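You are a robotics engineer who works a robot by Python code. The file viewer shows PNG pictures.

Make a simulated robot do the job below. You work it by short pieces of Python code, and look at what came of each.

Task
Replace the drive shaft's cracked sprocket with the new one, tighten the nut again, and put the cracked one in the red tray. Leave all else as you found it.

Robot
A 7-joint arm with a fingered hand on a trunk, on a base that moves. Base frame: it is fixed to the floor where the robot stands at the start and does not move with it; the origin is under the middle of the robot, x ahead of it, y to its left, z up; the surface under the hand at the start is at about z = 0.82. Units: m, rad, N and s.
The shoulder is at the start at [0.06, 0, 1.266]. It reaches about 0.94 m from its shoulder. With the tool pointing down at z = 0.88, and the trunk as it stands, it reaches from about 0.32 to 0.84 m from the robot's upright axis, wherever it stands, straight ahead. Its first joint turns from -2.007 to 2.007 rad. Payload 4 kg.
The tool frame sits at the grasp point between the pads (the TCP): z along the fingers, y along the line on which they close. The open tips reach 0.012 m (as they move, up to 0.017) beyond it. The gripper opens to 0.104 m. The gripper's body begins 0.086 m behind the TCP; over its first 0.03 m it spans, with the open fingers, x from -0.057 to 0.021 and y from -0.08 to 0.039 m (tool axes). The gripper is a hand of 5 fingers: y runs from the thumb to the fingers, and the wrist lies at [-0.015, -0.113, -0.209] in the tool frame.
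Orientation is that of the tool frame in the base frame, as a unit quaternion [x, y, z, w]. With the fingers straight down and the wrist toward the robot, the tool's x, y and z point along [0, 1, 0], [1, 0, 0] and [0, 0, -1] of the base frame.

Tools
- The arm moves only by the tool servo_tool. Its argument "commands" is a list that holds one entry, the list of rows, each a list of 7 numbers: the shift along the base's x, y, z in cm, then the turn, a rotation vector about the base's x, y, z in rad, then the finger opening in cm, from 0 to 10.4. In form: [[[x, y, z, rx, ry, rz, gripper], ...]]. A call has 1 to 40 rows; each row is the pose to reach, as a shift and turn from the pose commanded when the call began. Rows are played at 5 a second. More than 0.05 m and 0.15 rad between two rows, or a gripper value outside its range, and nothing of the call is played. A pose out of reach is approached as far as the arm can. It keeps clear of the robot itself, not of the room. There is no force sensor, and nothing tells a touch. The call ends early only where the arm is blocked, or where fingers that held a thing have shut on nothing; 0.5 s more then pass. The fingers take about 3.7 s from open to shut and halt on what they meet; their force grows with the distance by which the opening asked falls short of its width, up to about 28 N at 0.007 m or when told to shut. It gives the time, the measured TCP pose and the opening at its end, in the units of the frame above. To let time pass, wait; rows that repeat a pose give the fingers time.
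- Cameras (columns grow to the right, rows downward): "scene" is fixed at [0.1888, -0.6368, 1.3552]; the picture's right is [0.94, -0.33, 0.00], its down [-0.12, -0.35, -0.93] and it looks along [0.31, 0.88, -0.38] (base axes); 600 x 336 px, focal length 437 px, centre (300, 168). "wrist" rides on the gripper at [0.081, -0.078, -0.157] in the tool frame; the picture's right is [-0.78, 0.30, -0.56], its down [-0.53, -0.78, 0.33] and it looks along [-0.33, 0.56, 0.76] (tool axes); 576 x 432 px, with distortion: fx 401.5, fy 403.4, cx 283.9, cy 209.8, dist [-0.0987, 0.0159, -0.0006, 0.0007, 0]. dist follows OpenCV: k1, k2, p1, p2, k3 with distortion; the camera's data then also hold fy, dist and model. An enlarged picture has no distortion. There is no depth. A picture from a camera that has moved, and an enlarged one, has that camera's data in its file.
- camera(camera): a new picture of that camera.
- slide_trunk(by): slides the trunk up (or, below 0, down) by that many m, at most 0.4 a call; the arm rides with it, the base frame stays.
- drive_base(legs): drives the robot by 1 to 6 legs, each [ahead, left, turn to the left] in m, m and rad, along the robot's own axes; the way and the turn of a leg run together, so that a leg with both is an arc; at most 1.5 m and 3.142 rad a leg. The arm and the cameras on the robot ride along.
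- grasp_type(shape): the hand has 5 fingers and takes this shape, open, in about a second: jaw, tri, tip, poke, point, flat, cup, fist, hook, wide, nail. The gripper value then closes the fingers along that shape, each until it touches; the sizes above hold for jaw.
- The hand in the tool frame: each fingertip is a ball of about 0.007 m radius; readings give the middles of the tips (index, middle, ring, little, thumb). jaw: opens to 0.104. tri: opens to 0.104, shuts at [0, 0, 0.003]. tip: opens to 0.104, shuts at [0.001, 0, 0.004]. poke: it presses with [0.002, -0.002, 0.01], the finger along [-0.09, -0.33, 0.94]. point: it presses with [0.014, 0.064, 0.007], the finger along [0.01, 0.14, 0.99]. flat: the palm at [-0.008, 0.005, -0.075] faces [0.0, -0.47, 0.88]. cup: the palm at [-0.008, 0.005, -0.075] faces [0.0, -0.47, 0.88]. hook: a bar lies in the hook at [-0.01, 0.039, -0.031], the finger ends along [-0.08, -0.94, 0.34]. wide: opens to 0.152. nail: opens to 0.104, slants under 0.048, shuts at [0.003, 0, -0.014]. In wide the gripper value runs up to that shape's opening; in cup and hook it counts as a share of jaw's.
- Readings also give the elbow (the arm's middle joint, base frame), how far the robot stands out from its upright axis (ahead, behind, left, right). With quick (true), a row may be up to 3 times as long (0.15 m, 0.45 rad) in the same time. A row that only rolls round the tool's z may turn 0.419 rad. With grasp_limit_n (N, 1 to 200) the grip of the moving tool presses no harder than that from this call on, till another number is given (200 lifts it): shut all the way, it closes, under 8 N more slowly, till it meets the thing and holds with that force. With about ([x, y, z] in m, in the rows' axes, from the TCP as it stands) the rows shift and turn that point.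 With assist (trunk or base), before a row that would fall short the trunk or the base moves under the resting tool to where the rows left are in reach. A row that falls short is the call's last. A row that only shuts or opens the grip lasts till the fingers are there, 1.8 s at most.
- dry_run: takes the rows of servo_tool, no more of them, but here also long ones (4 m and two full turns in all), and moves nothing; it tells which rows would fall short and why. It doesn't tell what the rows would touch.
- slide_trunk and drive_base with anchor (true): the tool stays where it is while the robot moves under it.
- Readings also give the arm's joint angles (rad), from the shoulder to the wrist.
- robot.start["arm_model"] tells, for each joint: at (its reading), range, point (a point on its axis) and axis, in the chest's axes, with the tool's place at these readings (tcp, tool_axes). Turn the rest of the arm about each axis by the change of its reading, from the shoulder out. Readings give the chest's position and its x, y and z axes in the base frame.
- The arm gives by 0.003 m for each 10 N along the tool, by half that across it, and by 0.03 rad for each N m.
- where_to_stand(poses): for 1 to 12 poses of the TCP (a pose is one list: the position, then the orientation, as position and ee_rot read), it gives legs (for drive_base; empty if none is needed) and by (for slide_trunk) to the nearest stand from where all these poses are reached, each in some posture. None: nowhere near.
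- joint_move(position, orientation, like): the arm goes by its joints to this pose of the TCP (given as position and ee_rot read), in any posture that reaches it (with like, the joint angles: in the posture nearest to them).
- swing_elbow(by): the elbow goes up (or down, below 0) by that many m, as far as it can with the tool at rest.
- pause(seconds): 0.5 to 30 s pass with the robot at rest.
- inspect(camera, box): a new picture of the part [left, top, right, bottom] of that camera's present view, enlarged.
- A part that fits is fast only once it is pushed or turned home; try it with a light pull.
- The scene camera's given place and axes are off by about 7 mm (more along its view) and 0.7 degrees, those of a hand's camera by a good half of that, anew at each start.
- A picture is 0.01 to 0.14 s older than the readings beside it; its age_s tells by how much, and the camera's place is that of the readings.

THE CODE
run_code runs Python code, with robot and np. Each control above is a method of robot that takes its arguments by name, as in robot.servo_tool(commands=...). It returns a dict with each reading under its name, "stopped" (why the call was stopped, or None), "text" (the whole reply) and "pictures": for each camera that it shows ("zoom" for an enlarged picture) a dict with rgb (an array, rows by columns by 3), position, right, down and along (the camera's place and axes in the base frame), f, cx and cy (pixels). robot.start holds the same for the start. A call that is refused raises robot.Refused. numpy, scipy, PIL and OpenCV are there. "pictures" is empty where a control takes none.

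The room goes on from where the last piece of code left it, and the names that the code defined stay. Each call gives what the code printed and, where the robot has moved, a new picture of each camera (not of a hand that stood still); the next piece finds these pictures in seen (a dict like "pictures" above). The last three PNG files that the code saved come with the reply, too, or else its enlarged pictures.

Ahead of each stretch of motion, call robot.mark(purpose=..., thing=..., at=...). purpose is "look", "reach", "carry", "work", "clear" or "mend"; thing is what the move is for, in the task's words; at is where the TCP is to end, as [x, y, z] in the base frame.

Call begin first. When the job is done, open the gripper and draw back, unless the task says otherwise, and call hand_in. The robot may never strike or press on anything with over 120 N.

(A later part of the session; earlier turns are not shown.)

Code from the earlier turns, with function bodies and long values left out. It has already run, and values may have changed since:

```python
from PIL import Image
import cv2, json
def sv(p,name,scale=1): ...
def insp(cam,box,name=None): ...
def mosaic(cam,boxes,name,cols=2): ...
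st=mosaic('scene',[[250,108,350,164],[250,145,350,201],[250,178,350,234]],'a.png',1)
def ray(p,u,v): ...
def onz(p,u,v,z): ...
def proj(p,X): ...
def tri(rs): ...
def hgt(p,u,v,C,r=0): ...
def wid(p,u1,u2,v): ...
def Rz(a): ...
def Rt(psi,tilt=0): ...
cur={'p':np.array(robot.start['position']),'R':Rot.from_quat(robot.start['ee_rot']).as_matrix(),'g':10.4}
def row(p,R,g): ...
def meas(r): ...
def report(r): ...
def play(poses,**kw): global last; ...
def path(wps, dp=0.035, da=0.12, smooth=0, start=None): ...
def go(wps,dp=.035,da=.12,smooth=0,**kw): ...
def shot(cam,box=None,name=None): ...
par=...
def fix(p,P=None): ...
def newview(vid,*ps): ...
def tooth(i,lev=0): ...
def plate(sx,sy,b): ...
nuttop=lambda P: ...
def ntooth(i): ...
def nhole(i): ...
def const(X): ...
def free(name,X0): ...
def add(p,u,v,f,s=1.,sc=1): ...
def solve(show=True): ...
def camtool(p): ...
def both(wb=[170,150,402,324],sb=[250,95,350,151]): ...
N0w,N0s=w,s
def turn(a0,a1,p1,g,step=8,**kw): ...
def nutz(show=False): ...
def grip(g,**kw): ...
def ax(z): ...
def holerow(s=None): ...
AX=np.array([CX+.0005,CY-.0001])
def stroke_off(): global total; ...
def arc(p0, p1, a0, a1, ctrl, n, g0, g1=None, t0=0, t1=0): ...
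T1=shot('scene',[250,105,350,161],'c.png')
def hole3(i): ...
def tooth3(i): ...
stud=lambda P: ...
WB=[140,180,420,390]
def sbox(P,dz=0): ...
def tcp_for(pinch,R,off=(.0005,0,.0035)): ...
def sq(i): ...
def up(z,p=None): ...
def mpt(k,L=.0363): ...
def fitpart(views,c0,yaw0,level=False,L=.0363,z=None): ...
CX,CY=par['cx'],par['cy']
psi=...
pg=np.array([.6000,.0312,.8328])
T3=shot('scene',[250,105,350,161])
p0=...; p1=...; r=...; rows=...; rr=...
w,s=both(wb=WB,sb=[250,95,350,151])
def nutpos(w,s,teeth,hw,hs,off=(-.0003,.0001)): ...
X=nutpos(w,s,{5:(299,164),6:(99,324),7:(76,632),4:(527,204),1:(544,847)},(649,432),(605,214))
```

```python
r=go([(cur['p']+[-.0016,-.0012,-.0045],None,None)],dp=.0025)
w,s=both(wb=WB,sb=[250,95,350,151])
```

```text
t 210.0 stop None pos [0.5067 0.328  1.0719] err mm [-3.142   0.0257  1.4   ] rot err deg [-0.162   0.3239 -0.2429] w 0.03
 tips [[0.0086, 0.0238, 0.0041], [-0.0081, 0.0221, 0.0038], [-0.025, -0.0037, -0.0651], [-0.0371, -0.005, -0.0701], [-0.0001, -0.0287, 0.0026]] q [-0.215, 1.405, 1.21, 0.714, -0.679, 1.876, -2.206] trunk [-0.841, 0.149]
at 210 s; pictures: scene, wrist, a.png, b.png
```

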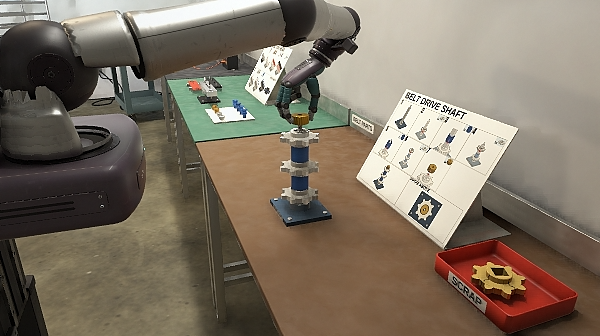

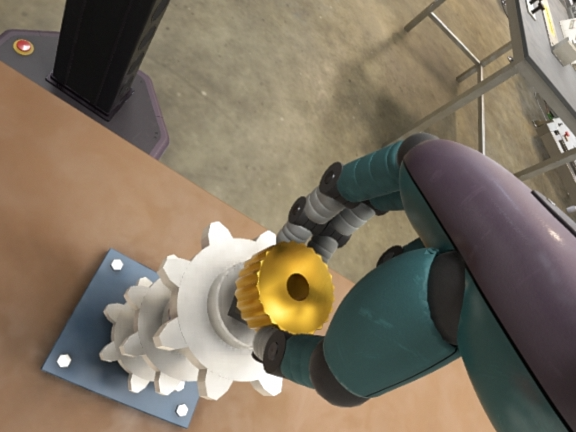

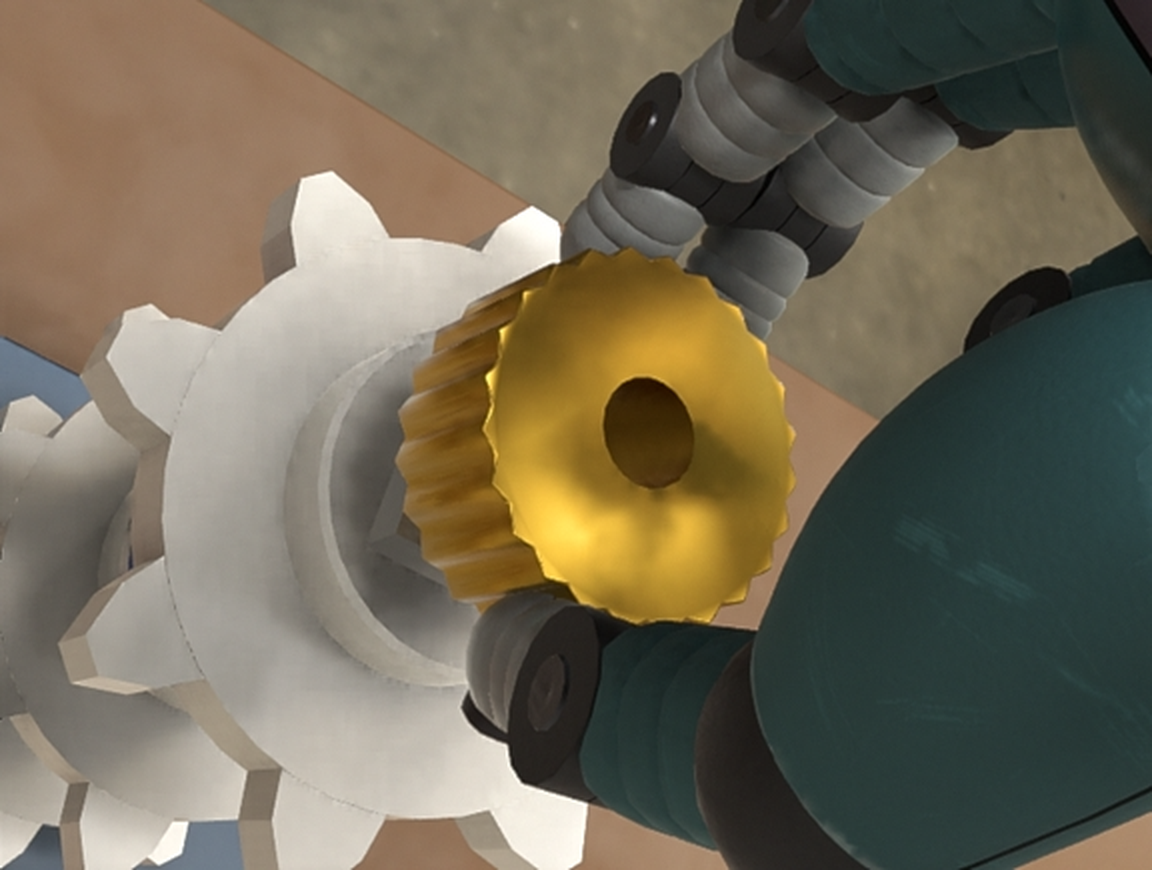

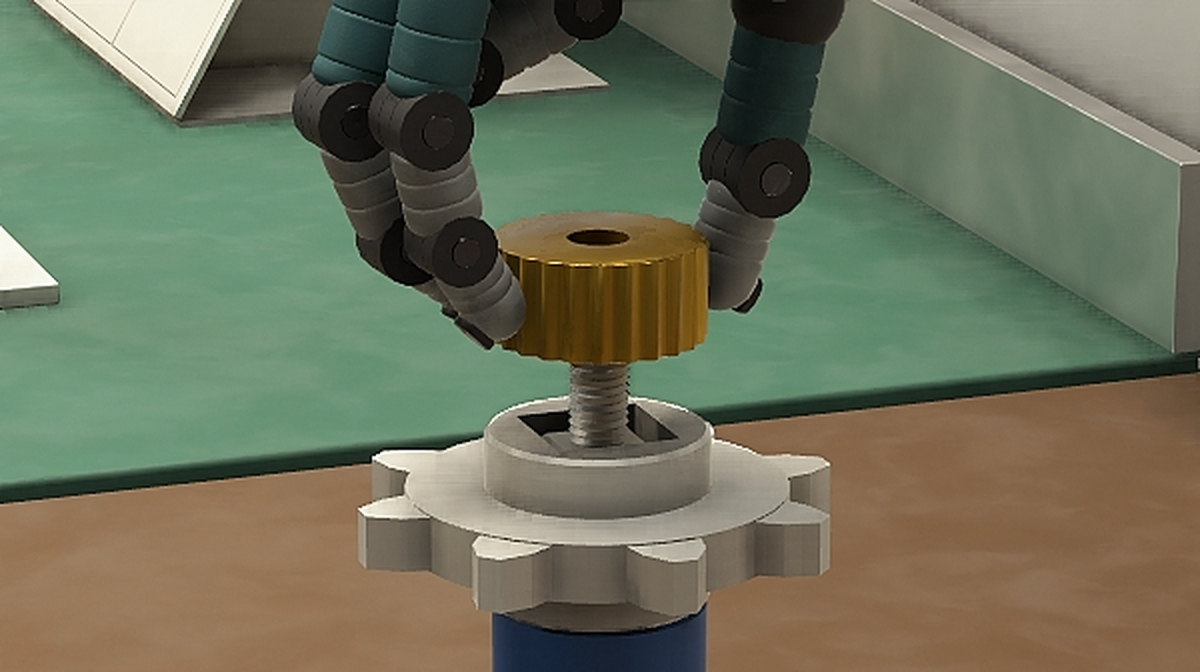

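```python
X=nutpos(w,s,{5:(317,175),6:(116,338),7:(92,654),4:(545,215),1:(567,870)},(649,432),(598.5,237))
d=np.array([CX,CY])-X[:2]
if np.abs(d).max()<.0009:
    r=go([(cur['p']+[d[0]*.5,d[1]*.5,-.0125],None,None)],dp=.002)
    w,s=both(wb=WB,sb=[250,95,350,151])
    h=holerow(s);print('rise',(165.75-h)*.415)
```

```text
top [0.5091 0.3275 1.0387] bottom [0.5091 0.3275 1.0024] tilt,yaw deg [ 0.     -0.0001  1.3086] rms 0.24 in tool mm [ 0.3749 -2.594  33.1996]
view off [-0.5375 -2.0537  0.    ] nut top [0.5095 0.3284 1.0784] off axis mm [-0.4594 -1.0873] [np.float64(9.816922213848259e-05), np.float64(9.816922213866678e-05)]
at 210 s; pictures: none, as the robot has not moved
```

```python
p=cur['p']+[.0003,.0008,0]
r=go([(p-[0,0,.001],None,None,.0015),(p-[0,0,.0125],None,None,.002)])
w,s=both(wb=WB,sb=[250,95,350,151])
h=holerow(s);print('rise',(165.75-h)*.415)
```

```text
t 211.9 stop None pos [0.5087 0.33   1.0591] err mm [-1.442   1.2257  1.1   ] rot err deg [-0.2429  0.2429 -0.2429] w 0.0299
 tips [[0.0082, 0.0233, 0.004], [-0.0081, 0.0221, 0.0038], [-0.025, -0.0037, -0.0651], [-0.0371, -0.005, -0.0701], [-0.0001, -0.0287, 0.0026]] q [-0.218, 1.422, 1.199, 0.712, -0.684, 1.859, -2.217] trunk [-0.841, 0.149]
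rise 7.1587499999999995
at 212 s; pictures: scene, wrist, a.png, b.png
```

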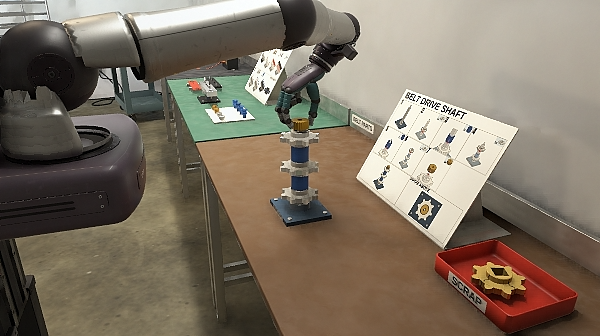

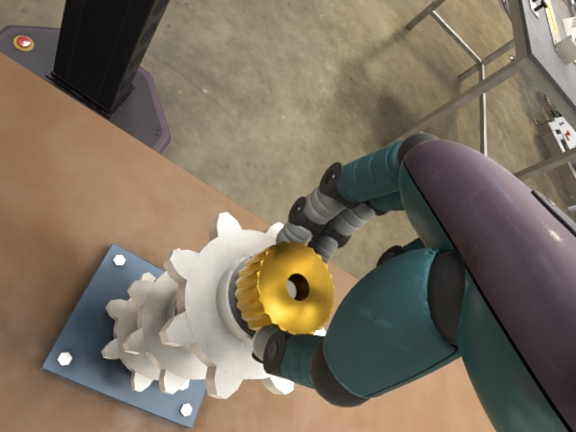

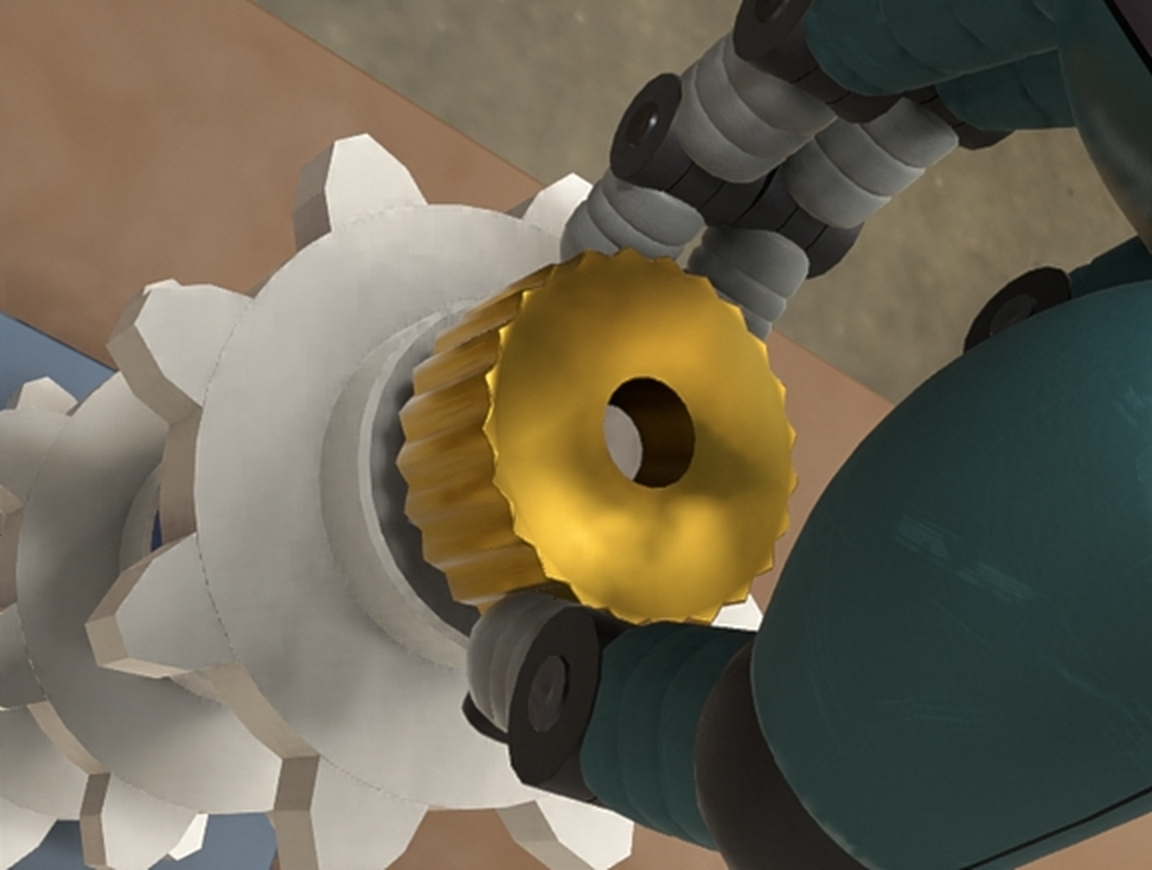

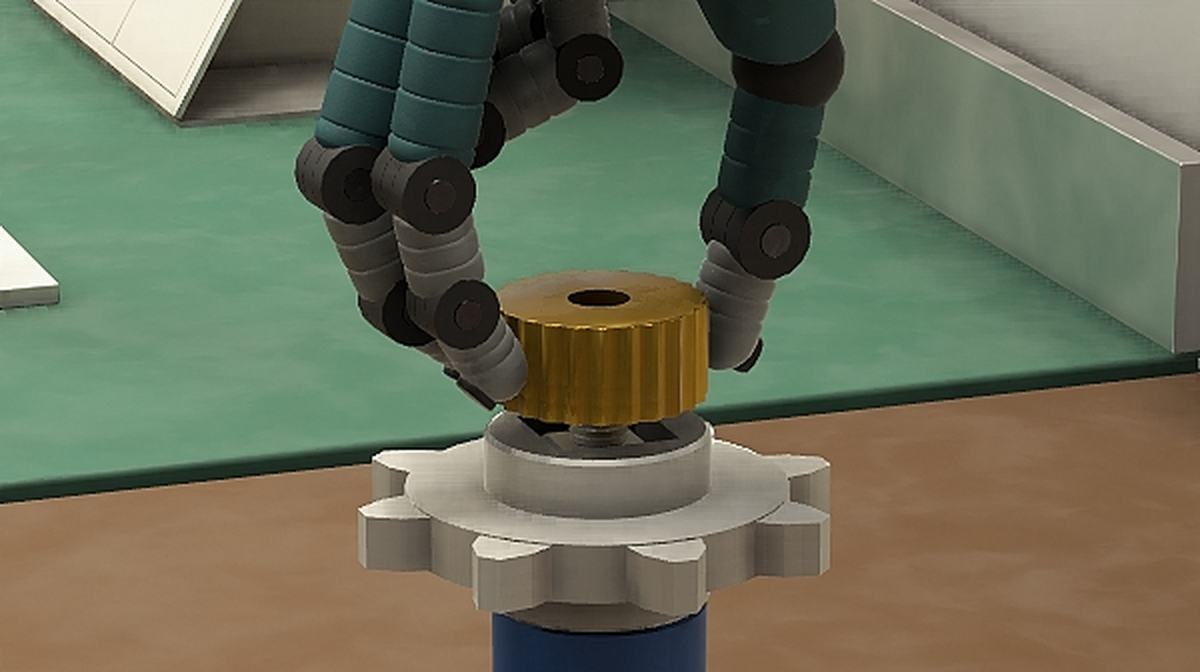

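```python
robot.mark(purpose='work',thing='nut',at=[CX,CY,1.052])
AX=np.array([CX+.0007,CY-.0004])
z0=cur['p'][2]
A=np.linspace(180,-110,37)[1:]
r=play([(ax(z0-.001),Rt(180),0)]+[(ax(z0-.0017-(180-a)/360*.00175),Rt(a),0) for a in A])
w=shot('wrist',WB,'a.png');s1=shot('scene',[250,95,350,151],'c.png')
def windback(z,a0=-110,a1=180):
    p0=cur['p'].copy();n=int(np.ceil((a1-7-a0)/15))
    r=play([(p0,Rt(a0),6.0)]+[(p0,Rt(a),6.0) for a in np.linspace(a0,a1-7,n+1)[1:]]+[(ax(z),Rt(a1),6.0)])
    h=holerow();print('row',h,'rise',(165.75-h)*.415);return (165.75-h)*.415
if not r['stopped']: rise=windback(1.0515+.0056)
```

```text
t 219.8 stop None pos [0.5086 0.3269 1.0563] err mm [-2.042  -2.1743  1.4097] rot err deg [-0.5642  0.0995  0.077 ] w 0.03
 tips [[0.0082, 0.0233, 0.004], [-0.0097, 0.0218, 0.0037], [-0.025, -0.0037, -0.0651], [-0.0371, -0.005, -0.0701], [-0.0012, -0.0271, 0.0026]] q [-1.075, 1.326, -0.972, 0.799, 0.499, 1.805, 2.342] trunk [-0.841, 0.149]
t 225.7 stop None pos [0.5091 0.3308 1.0575] err mm [-1.542   1.7257  0.4   ] rot err deg [0. 0. 0.] w 0.0604
 tips [[0.0082, 0.0376, 0.0039], [-0.0088, 0.0366, 0.0044], [-0.0249, -0.0073, -0.0565], [-0.0373, -0.0089, -0.0617], [-0.0004, -0.0389, 0.0033]] q [-0.232, 1.391, 1.107, 0.712, -0.604, 1.836, -2.25] trunk [-0.841, 0.149]
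row 152.0223463687151 rise 5.696976256983237
at 226 s; pictures: scene, wrist, a.png, c.png, b.png
```

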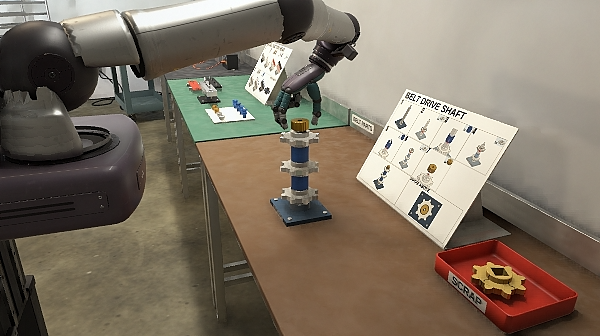

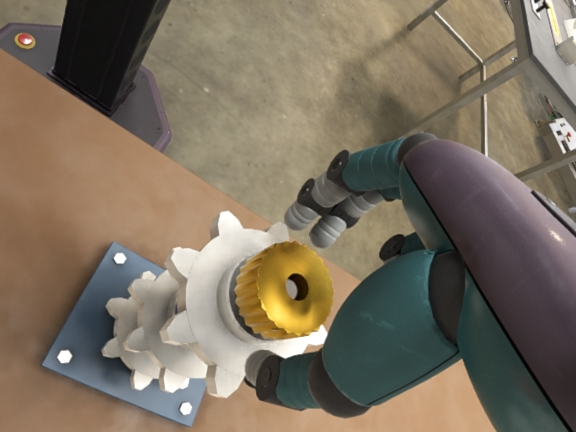

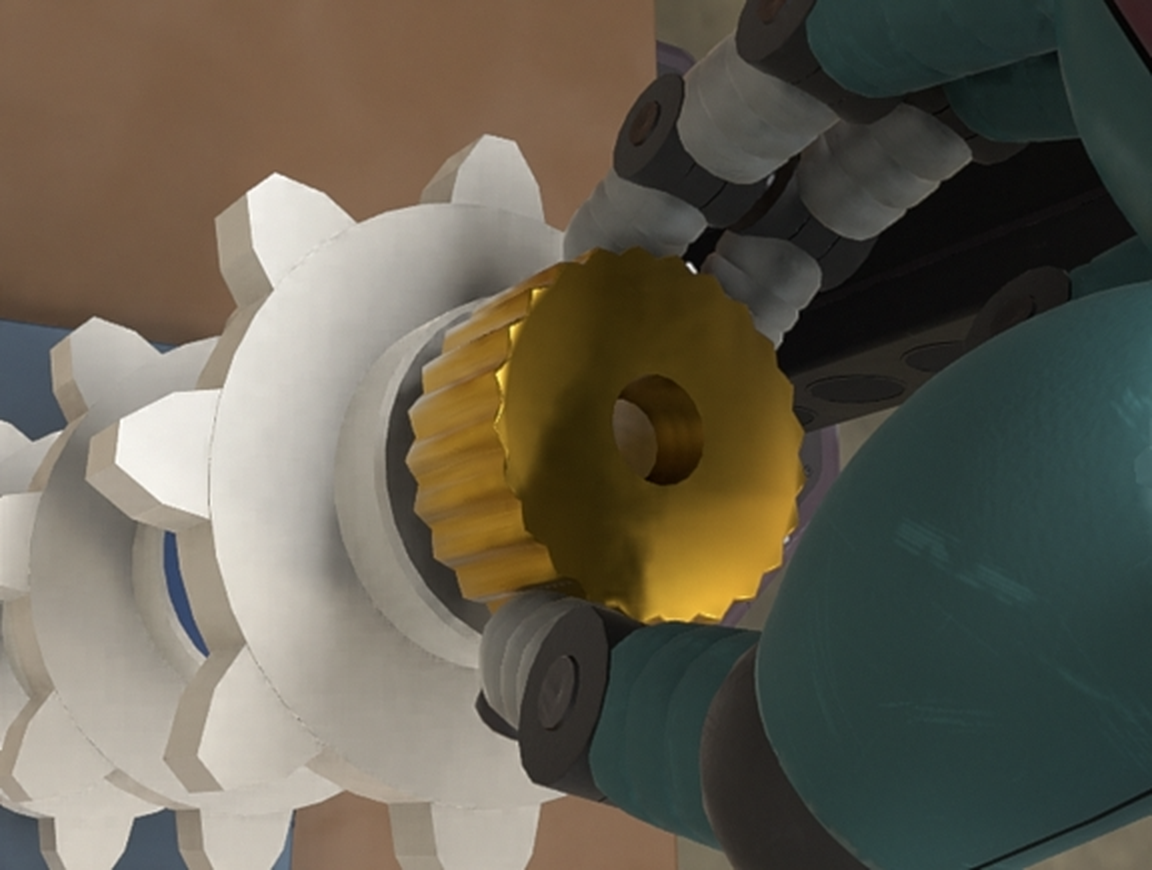

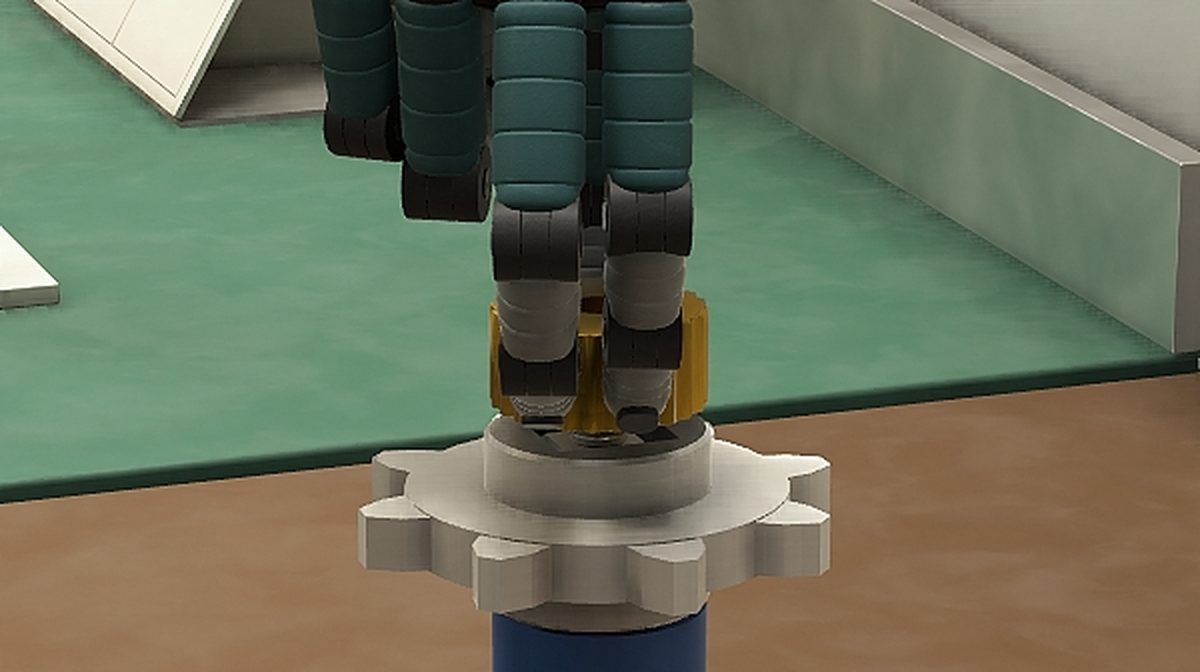

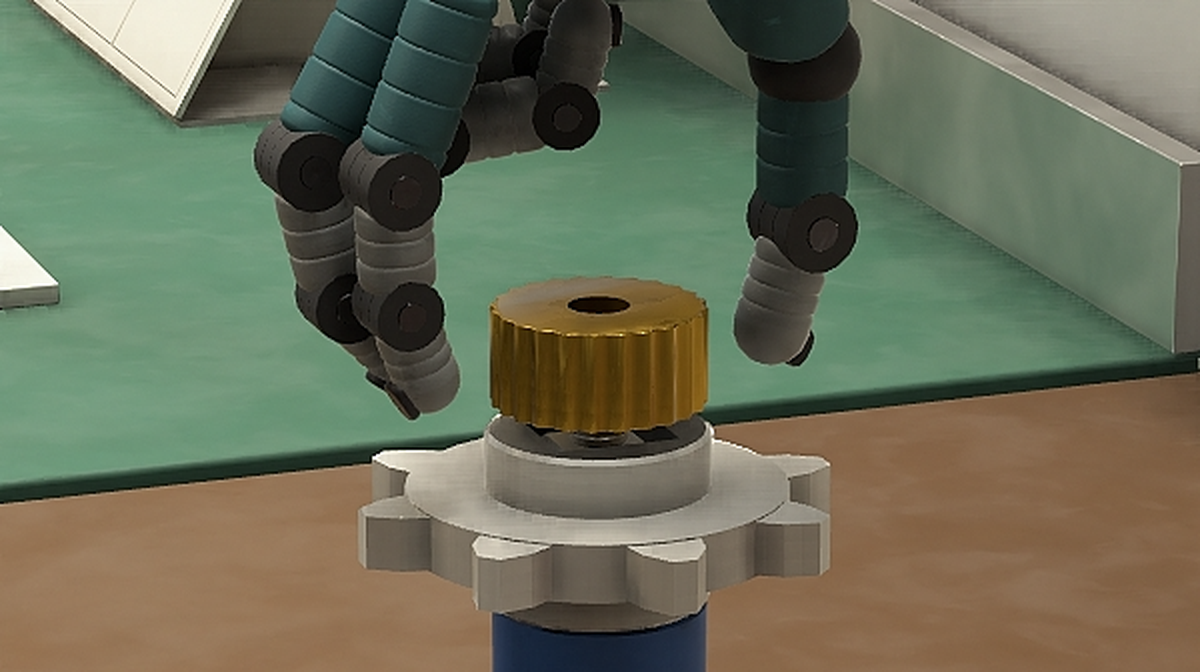

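```python
def rows_on(a1,a0=180):
    z0=cur['p'][2];n=int(np.ceil((a0-a1)/8.3))
    return [(ax(z0),Rt(a0),0)]+[(ax(z0-(a0-a)/360*.00175),Rt(a),0) for a in np.linspace(a0,a1,n+1)[1:]]
for i in range(3):
    rows=rows_on(-120)
    d=robot.dry_run(commands=[[row(*q) for q in rows]])
    if 'every row' not in d['text']: print(d['text']);break
    r=play(rows)
    if r['stopped']: break
    exp=rise-300/360*1.75
    rise=windback(1.052+exp/1000,a0=-120)
    if abs(rise-exp)>.35: break
w=shot('wrist',WB,'a.png')
```

```text
would fall short: row 24, 25, 26, 27, 28, 29, 30, 31, 32, 33, 34, 35, 36, 37, 38 (row 24: joint 6, 7 at its end (1 is at the shoulder); short by 0.002 m and 2.199 rad; another posture of the arm reaches the last pose; with assist the robot looks for a place from which the rows are in reach)
fingertips at the last pose, as now bent (base frame): [[0.498, 0.293, 1.052], [0.483, 0.302, 1.052], [0.491, 0.348, 1.112], [0.481, 0.355, 1.118], [0.529, 0.363, 1.053]]
at 226 s; pictures: scene, wrist, a.png
```

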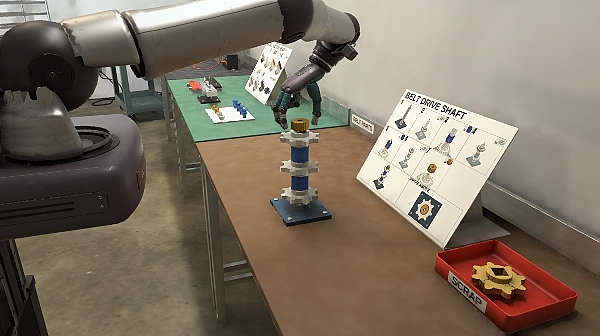

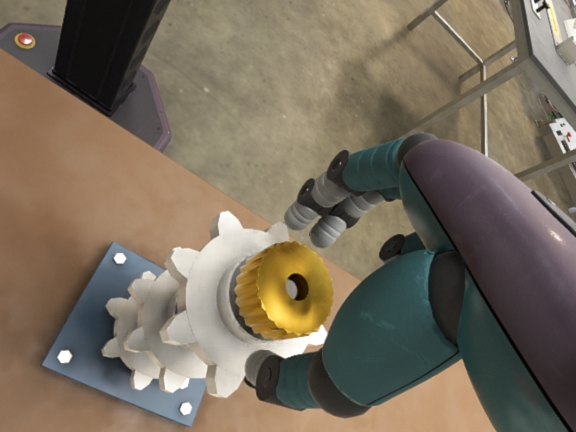

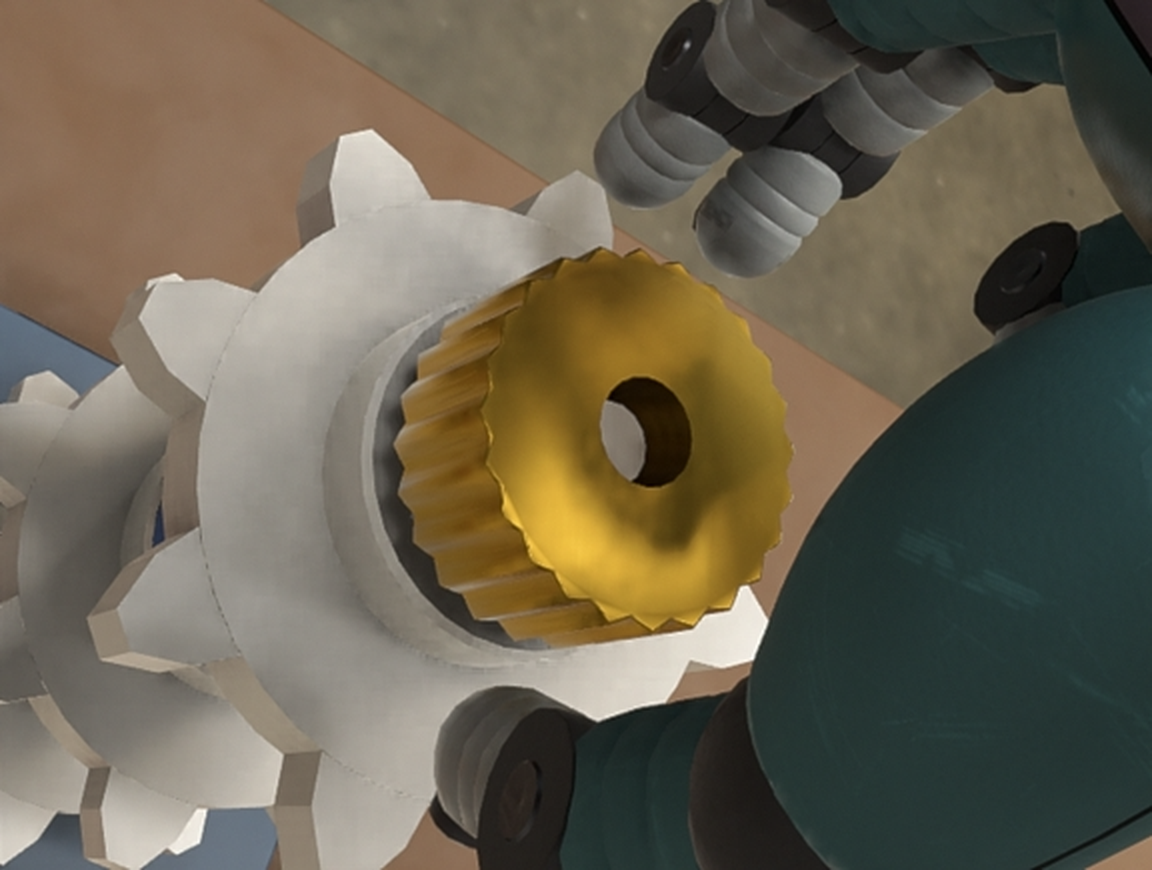

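```python
def dry_turn(deg):
    return robot.dry_run(commands=[[[0,0,-.15*k/20,0,0,float(np.radians(deg*k/20)),0] for k in range(1,21)]])['text']
for i in range(3):
    t=dry_turn(-300)
    if 'every row' not in t: print(t);break
    r=play(rows_on(-120))
    if r['stopped']: break
    exp=rise-300/360*1.75
    rise=windback(1.052+exp/1000,a0=-120)
    if abs(rise-exp)>.35: break
w=shot('wrist',WB,'a.png')
```

```text
t 235.1 stop None pos [0.5079 0.3295 1.0562] err mm [-2.742   0.4257  0.5583] rot err deg [-0.4722  0.0079 -0.1285] w 0.0288
 tips [[0.0089, 0.0244, 0.0036], [-0.0081, 0.0231, 0.004], [-0.0258, -0.0031, -0.0664], [-0.037, -0.0041, -0.0709], [0.0001, -0.0264, 0.0031]] q [-1.035, 1.377, -1.054, 0.724, 0.654, 1.913, 2.475] trunk [-0.841, 0.149]
t 241.1 stop None pos [0.5088 0.3296 1.0558] err mm [-1.842   0.5257 -0.4386] rot err deg [-0.081  0.081  0.   ] w 0.0605
 tips [[0.0092, 0.0374, 0.0038], [-0.0089, 0.0371, 0.0042], [-0.025, -0.0068, -0.0561], [-0.0358, -0.0081, -0.0623], [-0.0004, -0.0379, 0.0031]] q [-0.262, 1.349, 0.958, 0.709, -0.476, 1.81, -2.297] trunk [-0.841, 0.149]
row 155.5 rise 4.25375
t 250.6 stop None pos [0.5081 0.329  1.0561] err mm [-2.542  -0.0743  1.3197] rot err deg [-0.0811  0.1404 -0.2689] w 0.0302
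 tips [[0.009, 0.0239, 0.0036], [-0.0092, 0.0246, 0.0033], [-0.0249, -0.0037, -0.0652], [-0.0372, -0.0057, -0.0707], [-0.0009, -0.0258, 0.0032]] q [-1.058, 1.426, -1.196, 0.726, 0.782, 1.946, 2.433] trunk [-0.841, 0.149]
t 256.2 stop None pos [0.5088 0.3291 1.0562] err mm [-1.842   0.0257  1.4046] rot err deg [-0.081   0.4049 -0.2429] w 0.0595
 tips [[0.0089, 0.0368, 0.0044], [-0.0093, 0.0381, 0.0037], [-0.0243, -0.0062, -0.0552], [-0.036, -0.0077, -0.0624], [0.0, -0.0382, 0.0029]] q [-0.311, 1.3, 0.75, 0.703, -0.291, 1.787, -2.365] trunk [-0.841, 0.149]
row 159.0 rise 2.80125
t 265.6 stop None pos [0.5095 0.3289 1.0527] err mm [-1.142  -0.1743 -0.6371] rot err deg [-0.6129 -0.0731 -0.2689] w 0.0296
 tips [[0.0093, 0.0234, 0.0035], [-0.0091, 0.0229, 0.0042], [-0.0257, -0.0037, -0.0659], [-0.0367, -0.005, -0.0697], [0.0007, -0.0258, 0.0032]] q [-1.065, 1.452, -1.265, 0.719, 0.843, 1.967, 2.419] trunk [-0.841, 0.149]
t 271.5 stop None pos [0.5102 0.3293 1.0538] err mm [-0.442   0.2257  0.4571] rot err deg [-0.2431  0.2431  0.    ] w 0.061
 tips [[0.0081, 0.0374, 0.0037], [-0.0074, 0.0376, 0.0035], [-0.025, -0.0069, -0.056], [-0.0367, -0.0072, -0.0616], [-0.0003, -0.0388, 0.0026]] q [-0.335, 1.285, 0.661, 0.7, -0.22, 1.778, -2.396] trunk [-0.841, 0.149]
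row 162.5 rise 1.34875
at 272 s; pictures: scene, wrist, b.png, a.png
```

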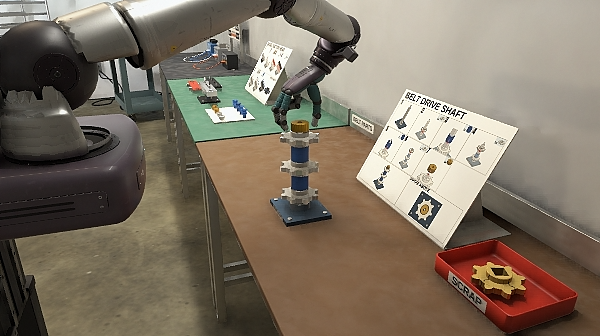

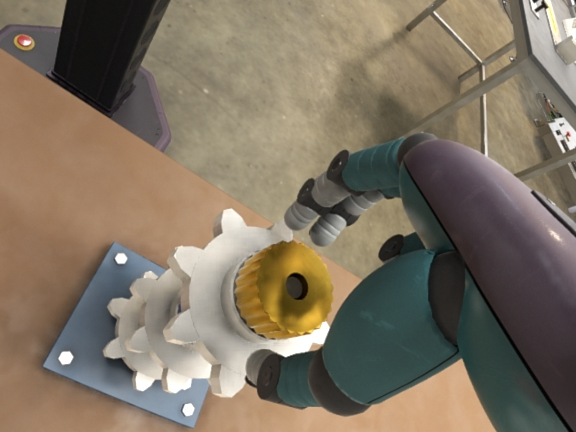

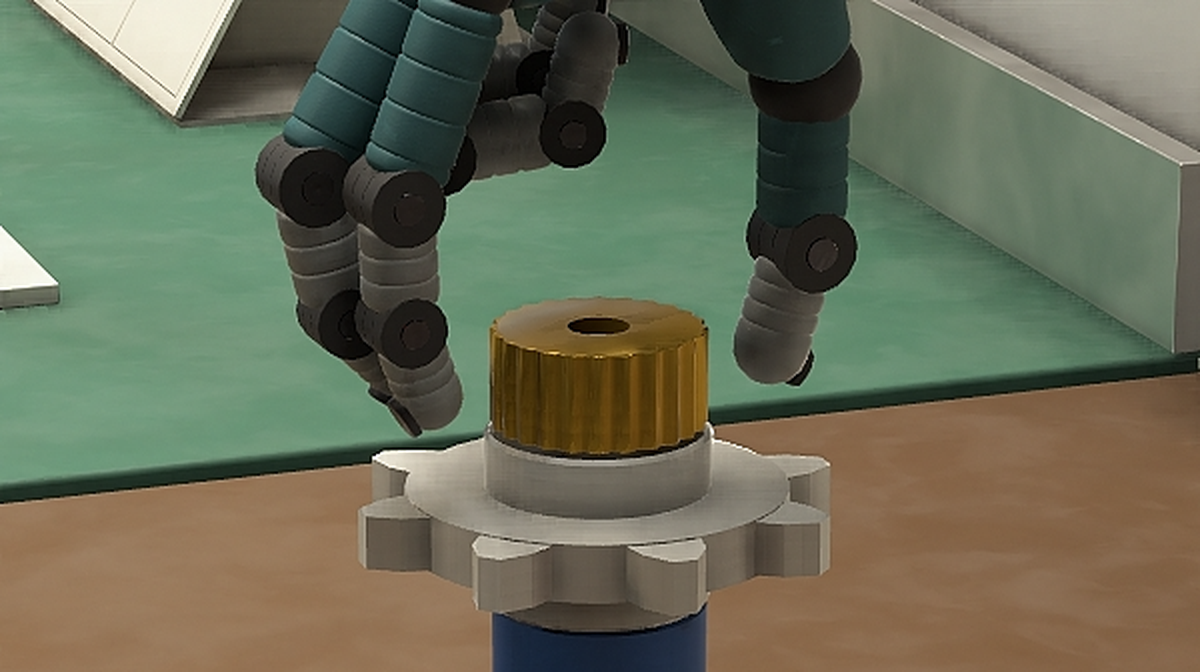

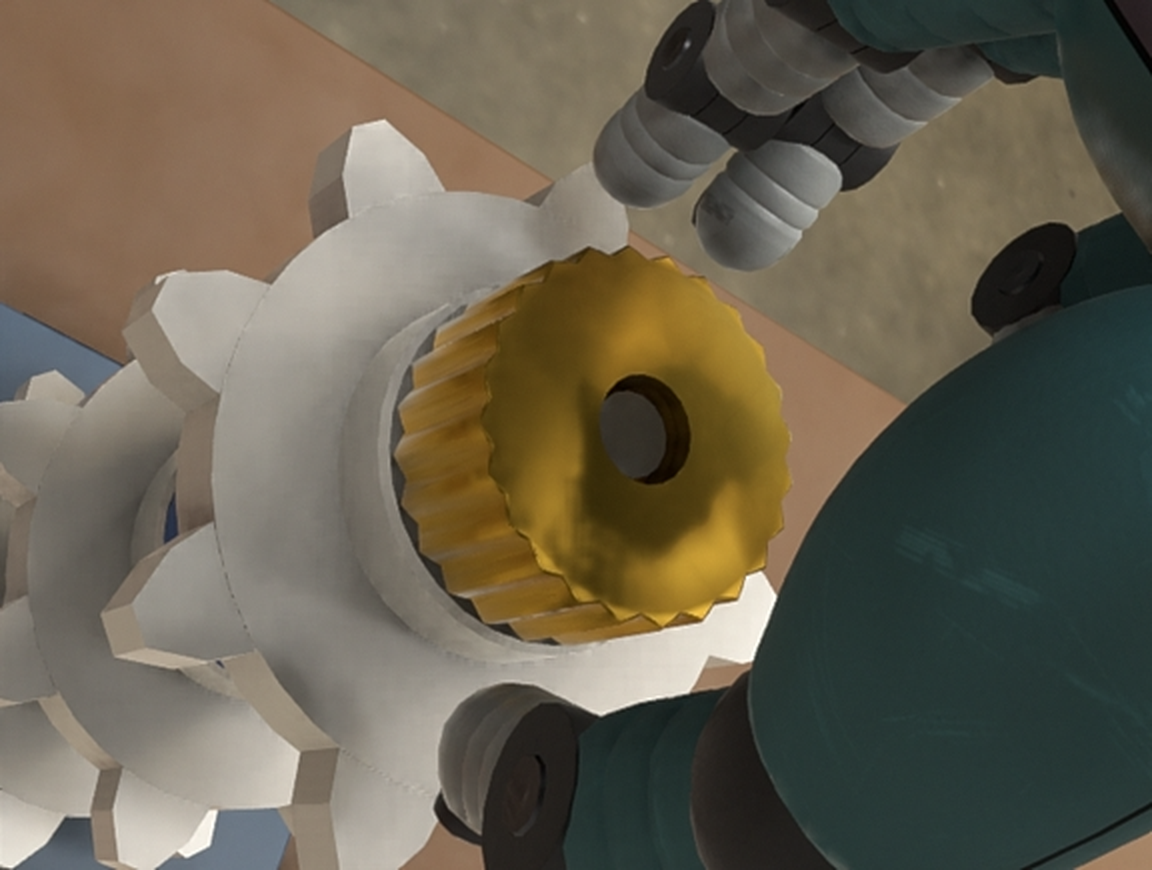

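```python
NB=[225,228,369,336]
print(dry_turn(-300)[:60])
r=play(rows_on(-50))
k0=shot('wrist',NB)
r=turn(-50,-90,ax(cur['p'][2]-.0002),0,step=5)
k1=shot('wrist',NB);s=shot('scene',[250,95,350,151],'b.png')
Image.fromarray(np.hstack([k0['rgb'],k1['rgb']])).save('a.png')
```

```text
every row is in reach
fingertips at the last pose, as now be
t 279.2 stop None pos [0.5107 0.328  1.0529] err mm [ 0.058  -1.0743  0.6751] rot err deg [-0.0586 -0.509  -0.0142] w 0.0305
 tips [[0.0086, 0.0242, 0.0036], [-0.0091, 0.0244, 0.0029], [-0.0254, -0.0033, -0.0655], [-0.0367, -0.0044, -0.0701], [0.0002, -0.0262, 0.0031]] q [-1.511, 1.412, -1.382, 1.375, 0.764, 1.127, 1.23] trunk [-0.841, 0.149]
t 281.3 stop None pos [0.5101 0.3287 1.0526] err mm [-0.542  -0.3743  0.5751] rot err deg [-0.3438 -0.      0.4584] w 0.0306
 tips [[0.0086, 0.0242, 0.0036], [-0.0091, 0.0244, 0.0029], [-0.0254, -0.0033, -0.0655], [-0.0367, -0.0044, -0.0701], [-0.0015, -0.0261, 0.0029]] q [-1.281, 1.48, -1.407, 0.988, 0.784, 1.682, 1.868] trunk [-0.841, 0.149]
at 281 s; pictures: scene, wrist, b.png, a.png
```

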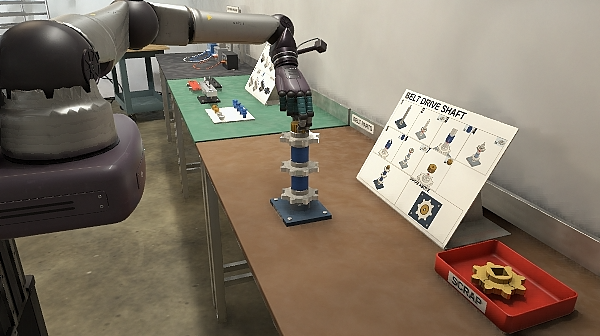

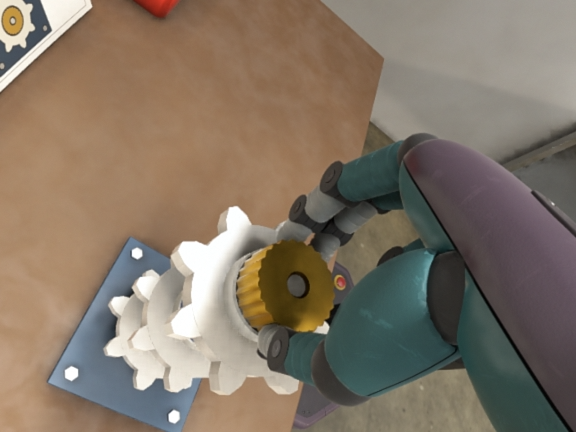

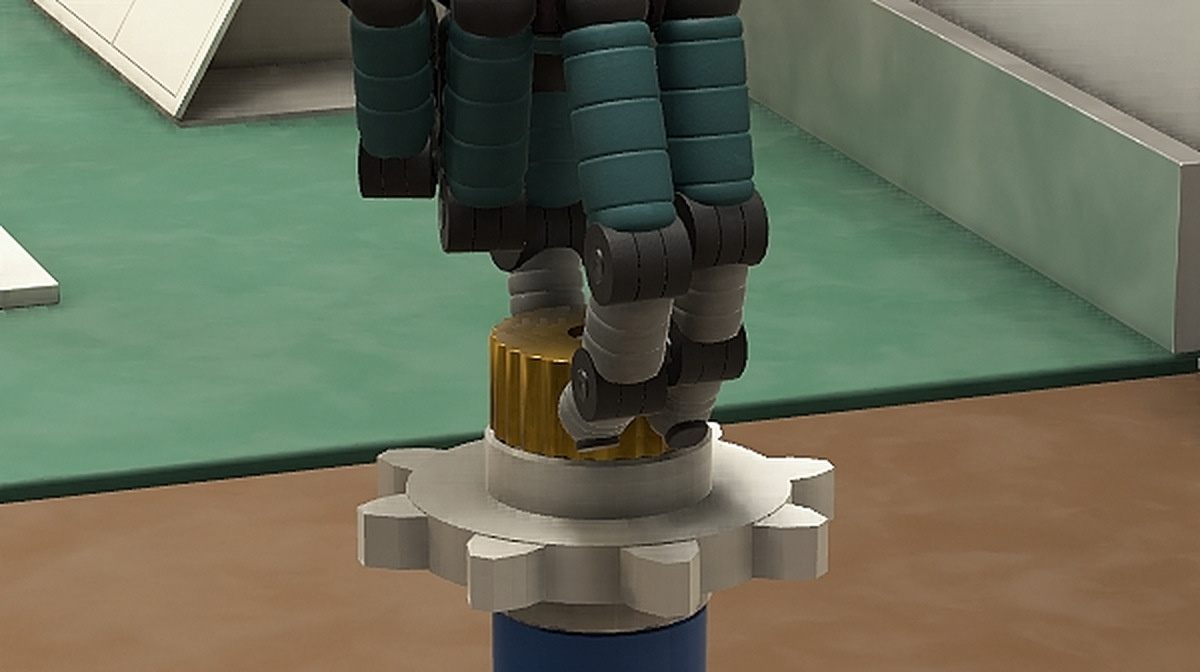

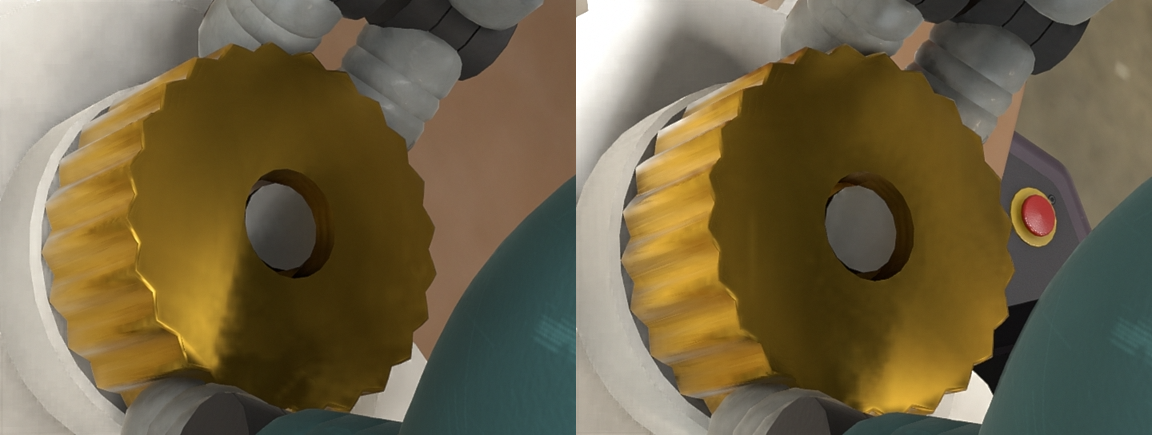

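```python
sA=s
r=turn(-90,-112,cur['p'],0,step=3.7)
k2=shot('wrist',NB);s=shot('scene',[250,95,350,151],'b.png')
Image.fromarray(np.hstack([k1['rgb'],k2['rgb']])).save('a.png')
def knurl(k,c):
    q=fix(k);X=onz(q,c[0],c[1],1.0589);a=np.radians(np.arange(0,360,.5))
    P=X+.0214*np.stack([np.cos(a),np.sin(a),0*a],1);uv=proj(q,P)
    im=np.asarray(k['rgb']).astype(np.float32);sat=im[...,2]/(im[...,0]+5)
    v=cv2.remap(sat,uv[None,:,0].astype(np.float32),uv[None,:,1].astype(np.float32),cv2.INTER_LINEAR)[0]<.35
    m=(uv[:,0]>c[0]-70)&(uv[:,1]<c[1]+60)
    z=((v[m]-v[m].mean())*np.exp(24j*a[m])).mean()
    return round(np.degrees(np.angle(z))/24%15,1),round(abs(z),2)
print(knurl(k0,(290,223)),knurl(k1,(293,226)),knurl(k2,(293,226)),'orig',knurl(N0w,(318,330)))
```

```text
t 283.0 stop None pos [0.5103 0.3289 1.0525] err mm [-0.342  -0.1743  0.4751] rot err deg [-0.1563 -0.2032  0.4368] w 0.0304
 tips [[0.0086, 0.0242, 0.0036], [-0.0091, 0.0244, 0.0029], [-0.0254, -0.0033, -0.0655], [-0.0367, -0.0044, -0.0701], [-0.0023, -0.0266, 0.0028]] q [-1.131, 1.478, -1.356, 0.791, 0.857, 1.909, 2.243] trunk [-0.841, 0.149]
(np.float64(7.9), np.float64(0.09)) (np.float64(14.8), np.float64(0.19)) (np.float64(9.5), np.float64(0.13)) orig (np.float64(2.7), np.float64(0.07))
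at 283 s; pictures: scene, wrist, b.png, a.png
```

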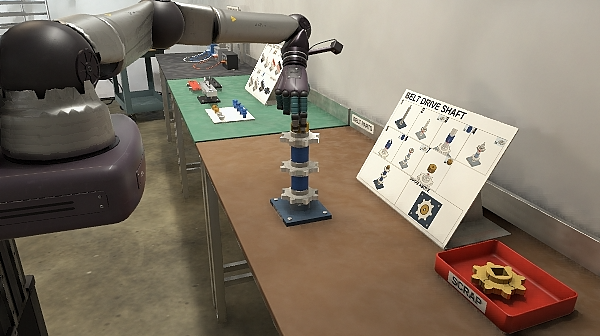

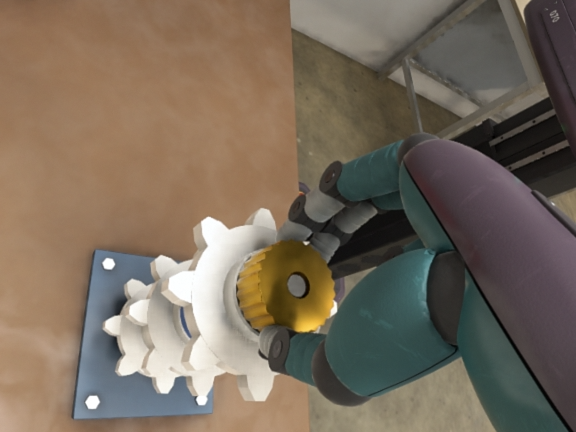

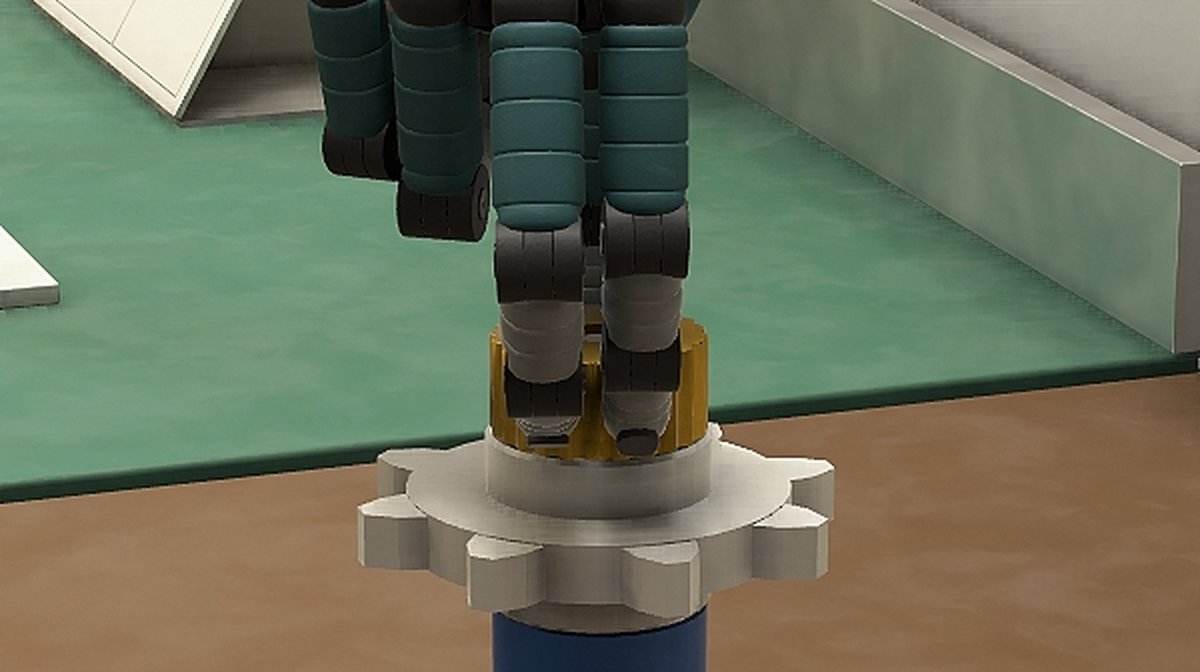

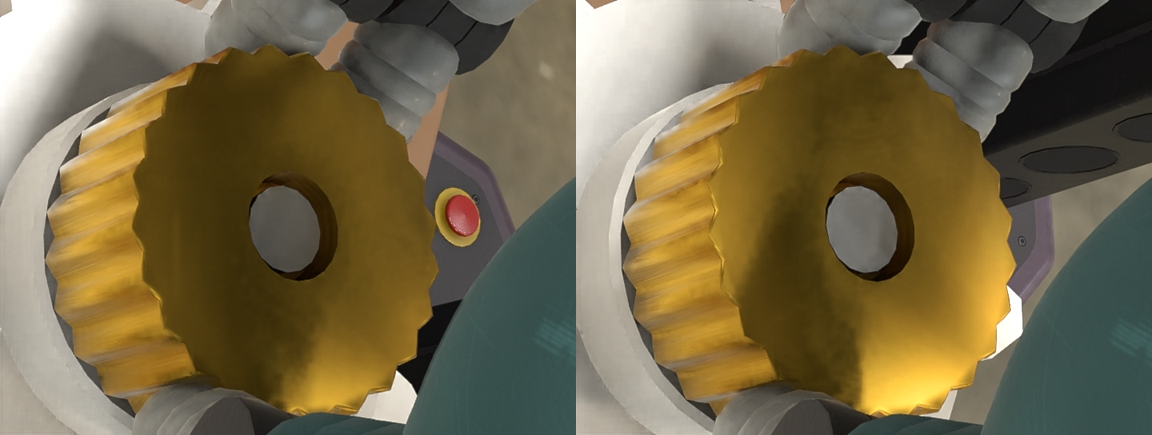

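```python
rise=windback(1.052,a0=-112,a1=0)
s=shot('scene',[250,108,350,164])
Image.fromarray(np.hstack([st[0]['rgb'][50:200,200:400],s['rgb'][50:200,200:400]])).resize((1200,450),Image.LANCZOS).save('b.png')
sB=s
grip(0)
k3=shot('wrist',NB);s3=shot('scene',[250,108,350,164])
r=turn(0,-10,cur['p'],0,step=3.4)
k4=shot('wrist',NB);s4=shot('scene',[250,108,350,164])
Image.fromarray(np.hstack([k3['rgb'],k4['rgb']])).save('a.png')
Image.fromarray(np.hstack([s3['rgb'][50:200,200:400],s4['rgb'][50:200,200:400]])).resize((1200,450),Image.LANCZOS).save('c.png')
```

```text
t 286.2 stop None pos [0.5085 0.3295 1.053 ] err mm [-2.142   0.4257  1.    ] rot err deg [-0.3239 -0.162   0.081 ] w 0.0603
 tips [[0.009, 0.0369, 0.0051], [-0.008, 0.0379, 0.0039], [-0.0257, -0.0067, -0.0548], [-0.0377, -0.0092, -0.0606], [0.0, -0.0388, 0.0028]] q [-1.445, 1.007, -1.0, 1.719, 0.881, 0.363, 0.157] trunk [-0.841, 0.149]
row 106.0 rise 24.79625
t 288.3 stop None pos [0.5086 0.3292 1.0529] err mm [-2.042   0.1257  0.9   ] rot err deg [-0.1621 -0.1621  0.    ] w 0.0324
 tips [[0.0096, 0.0251, 0.0044], [-0.0093, 0.0249, 0.004], [-0.0254, -0.0068, -0.0624], [-0.036, -0.0084, -0.0686], [0.0001, -0.0256, 0.0027]] q [-1.443, 1.005, -0.998, 1.721, 0.881, 0.363, 0.157] trunk [-0.841, 0.149]
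t 290.2 stop None pos [0.509  0.3294 1.0531] err mm [-1.642   0.3257  1.1   ] rot err deg [-0.1615  0.0141  0.3448] w 0.0309
 tips [[0.0098, 0.0238, 0.0037], [-0.0093, 0.0249, 0.004], [-0.0247, -0.0037, -0.066], [-0.0377, -0.006, -0.0699], [-0.0011, -0.0249, 0.0033]] q [-1.52, 1.134, -1.141, 1.67, 0.88, 0.518, 0.393] trunk [-0.841, 0.149]
at 290 s; pictures: scene, wrist, b.png, a.png, c.png
```

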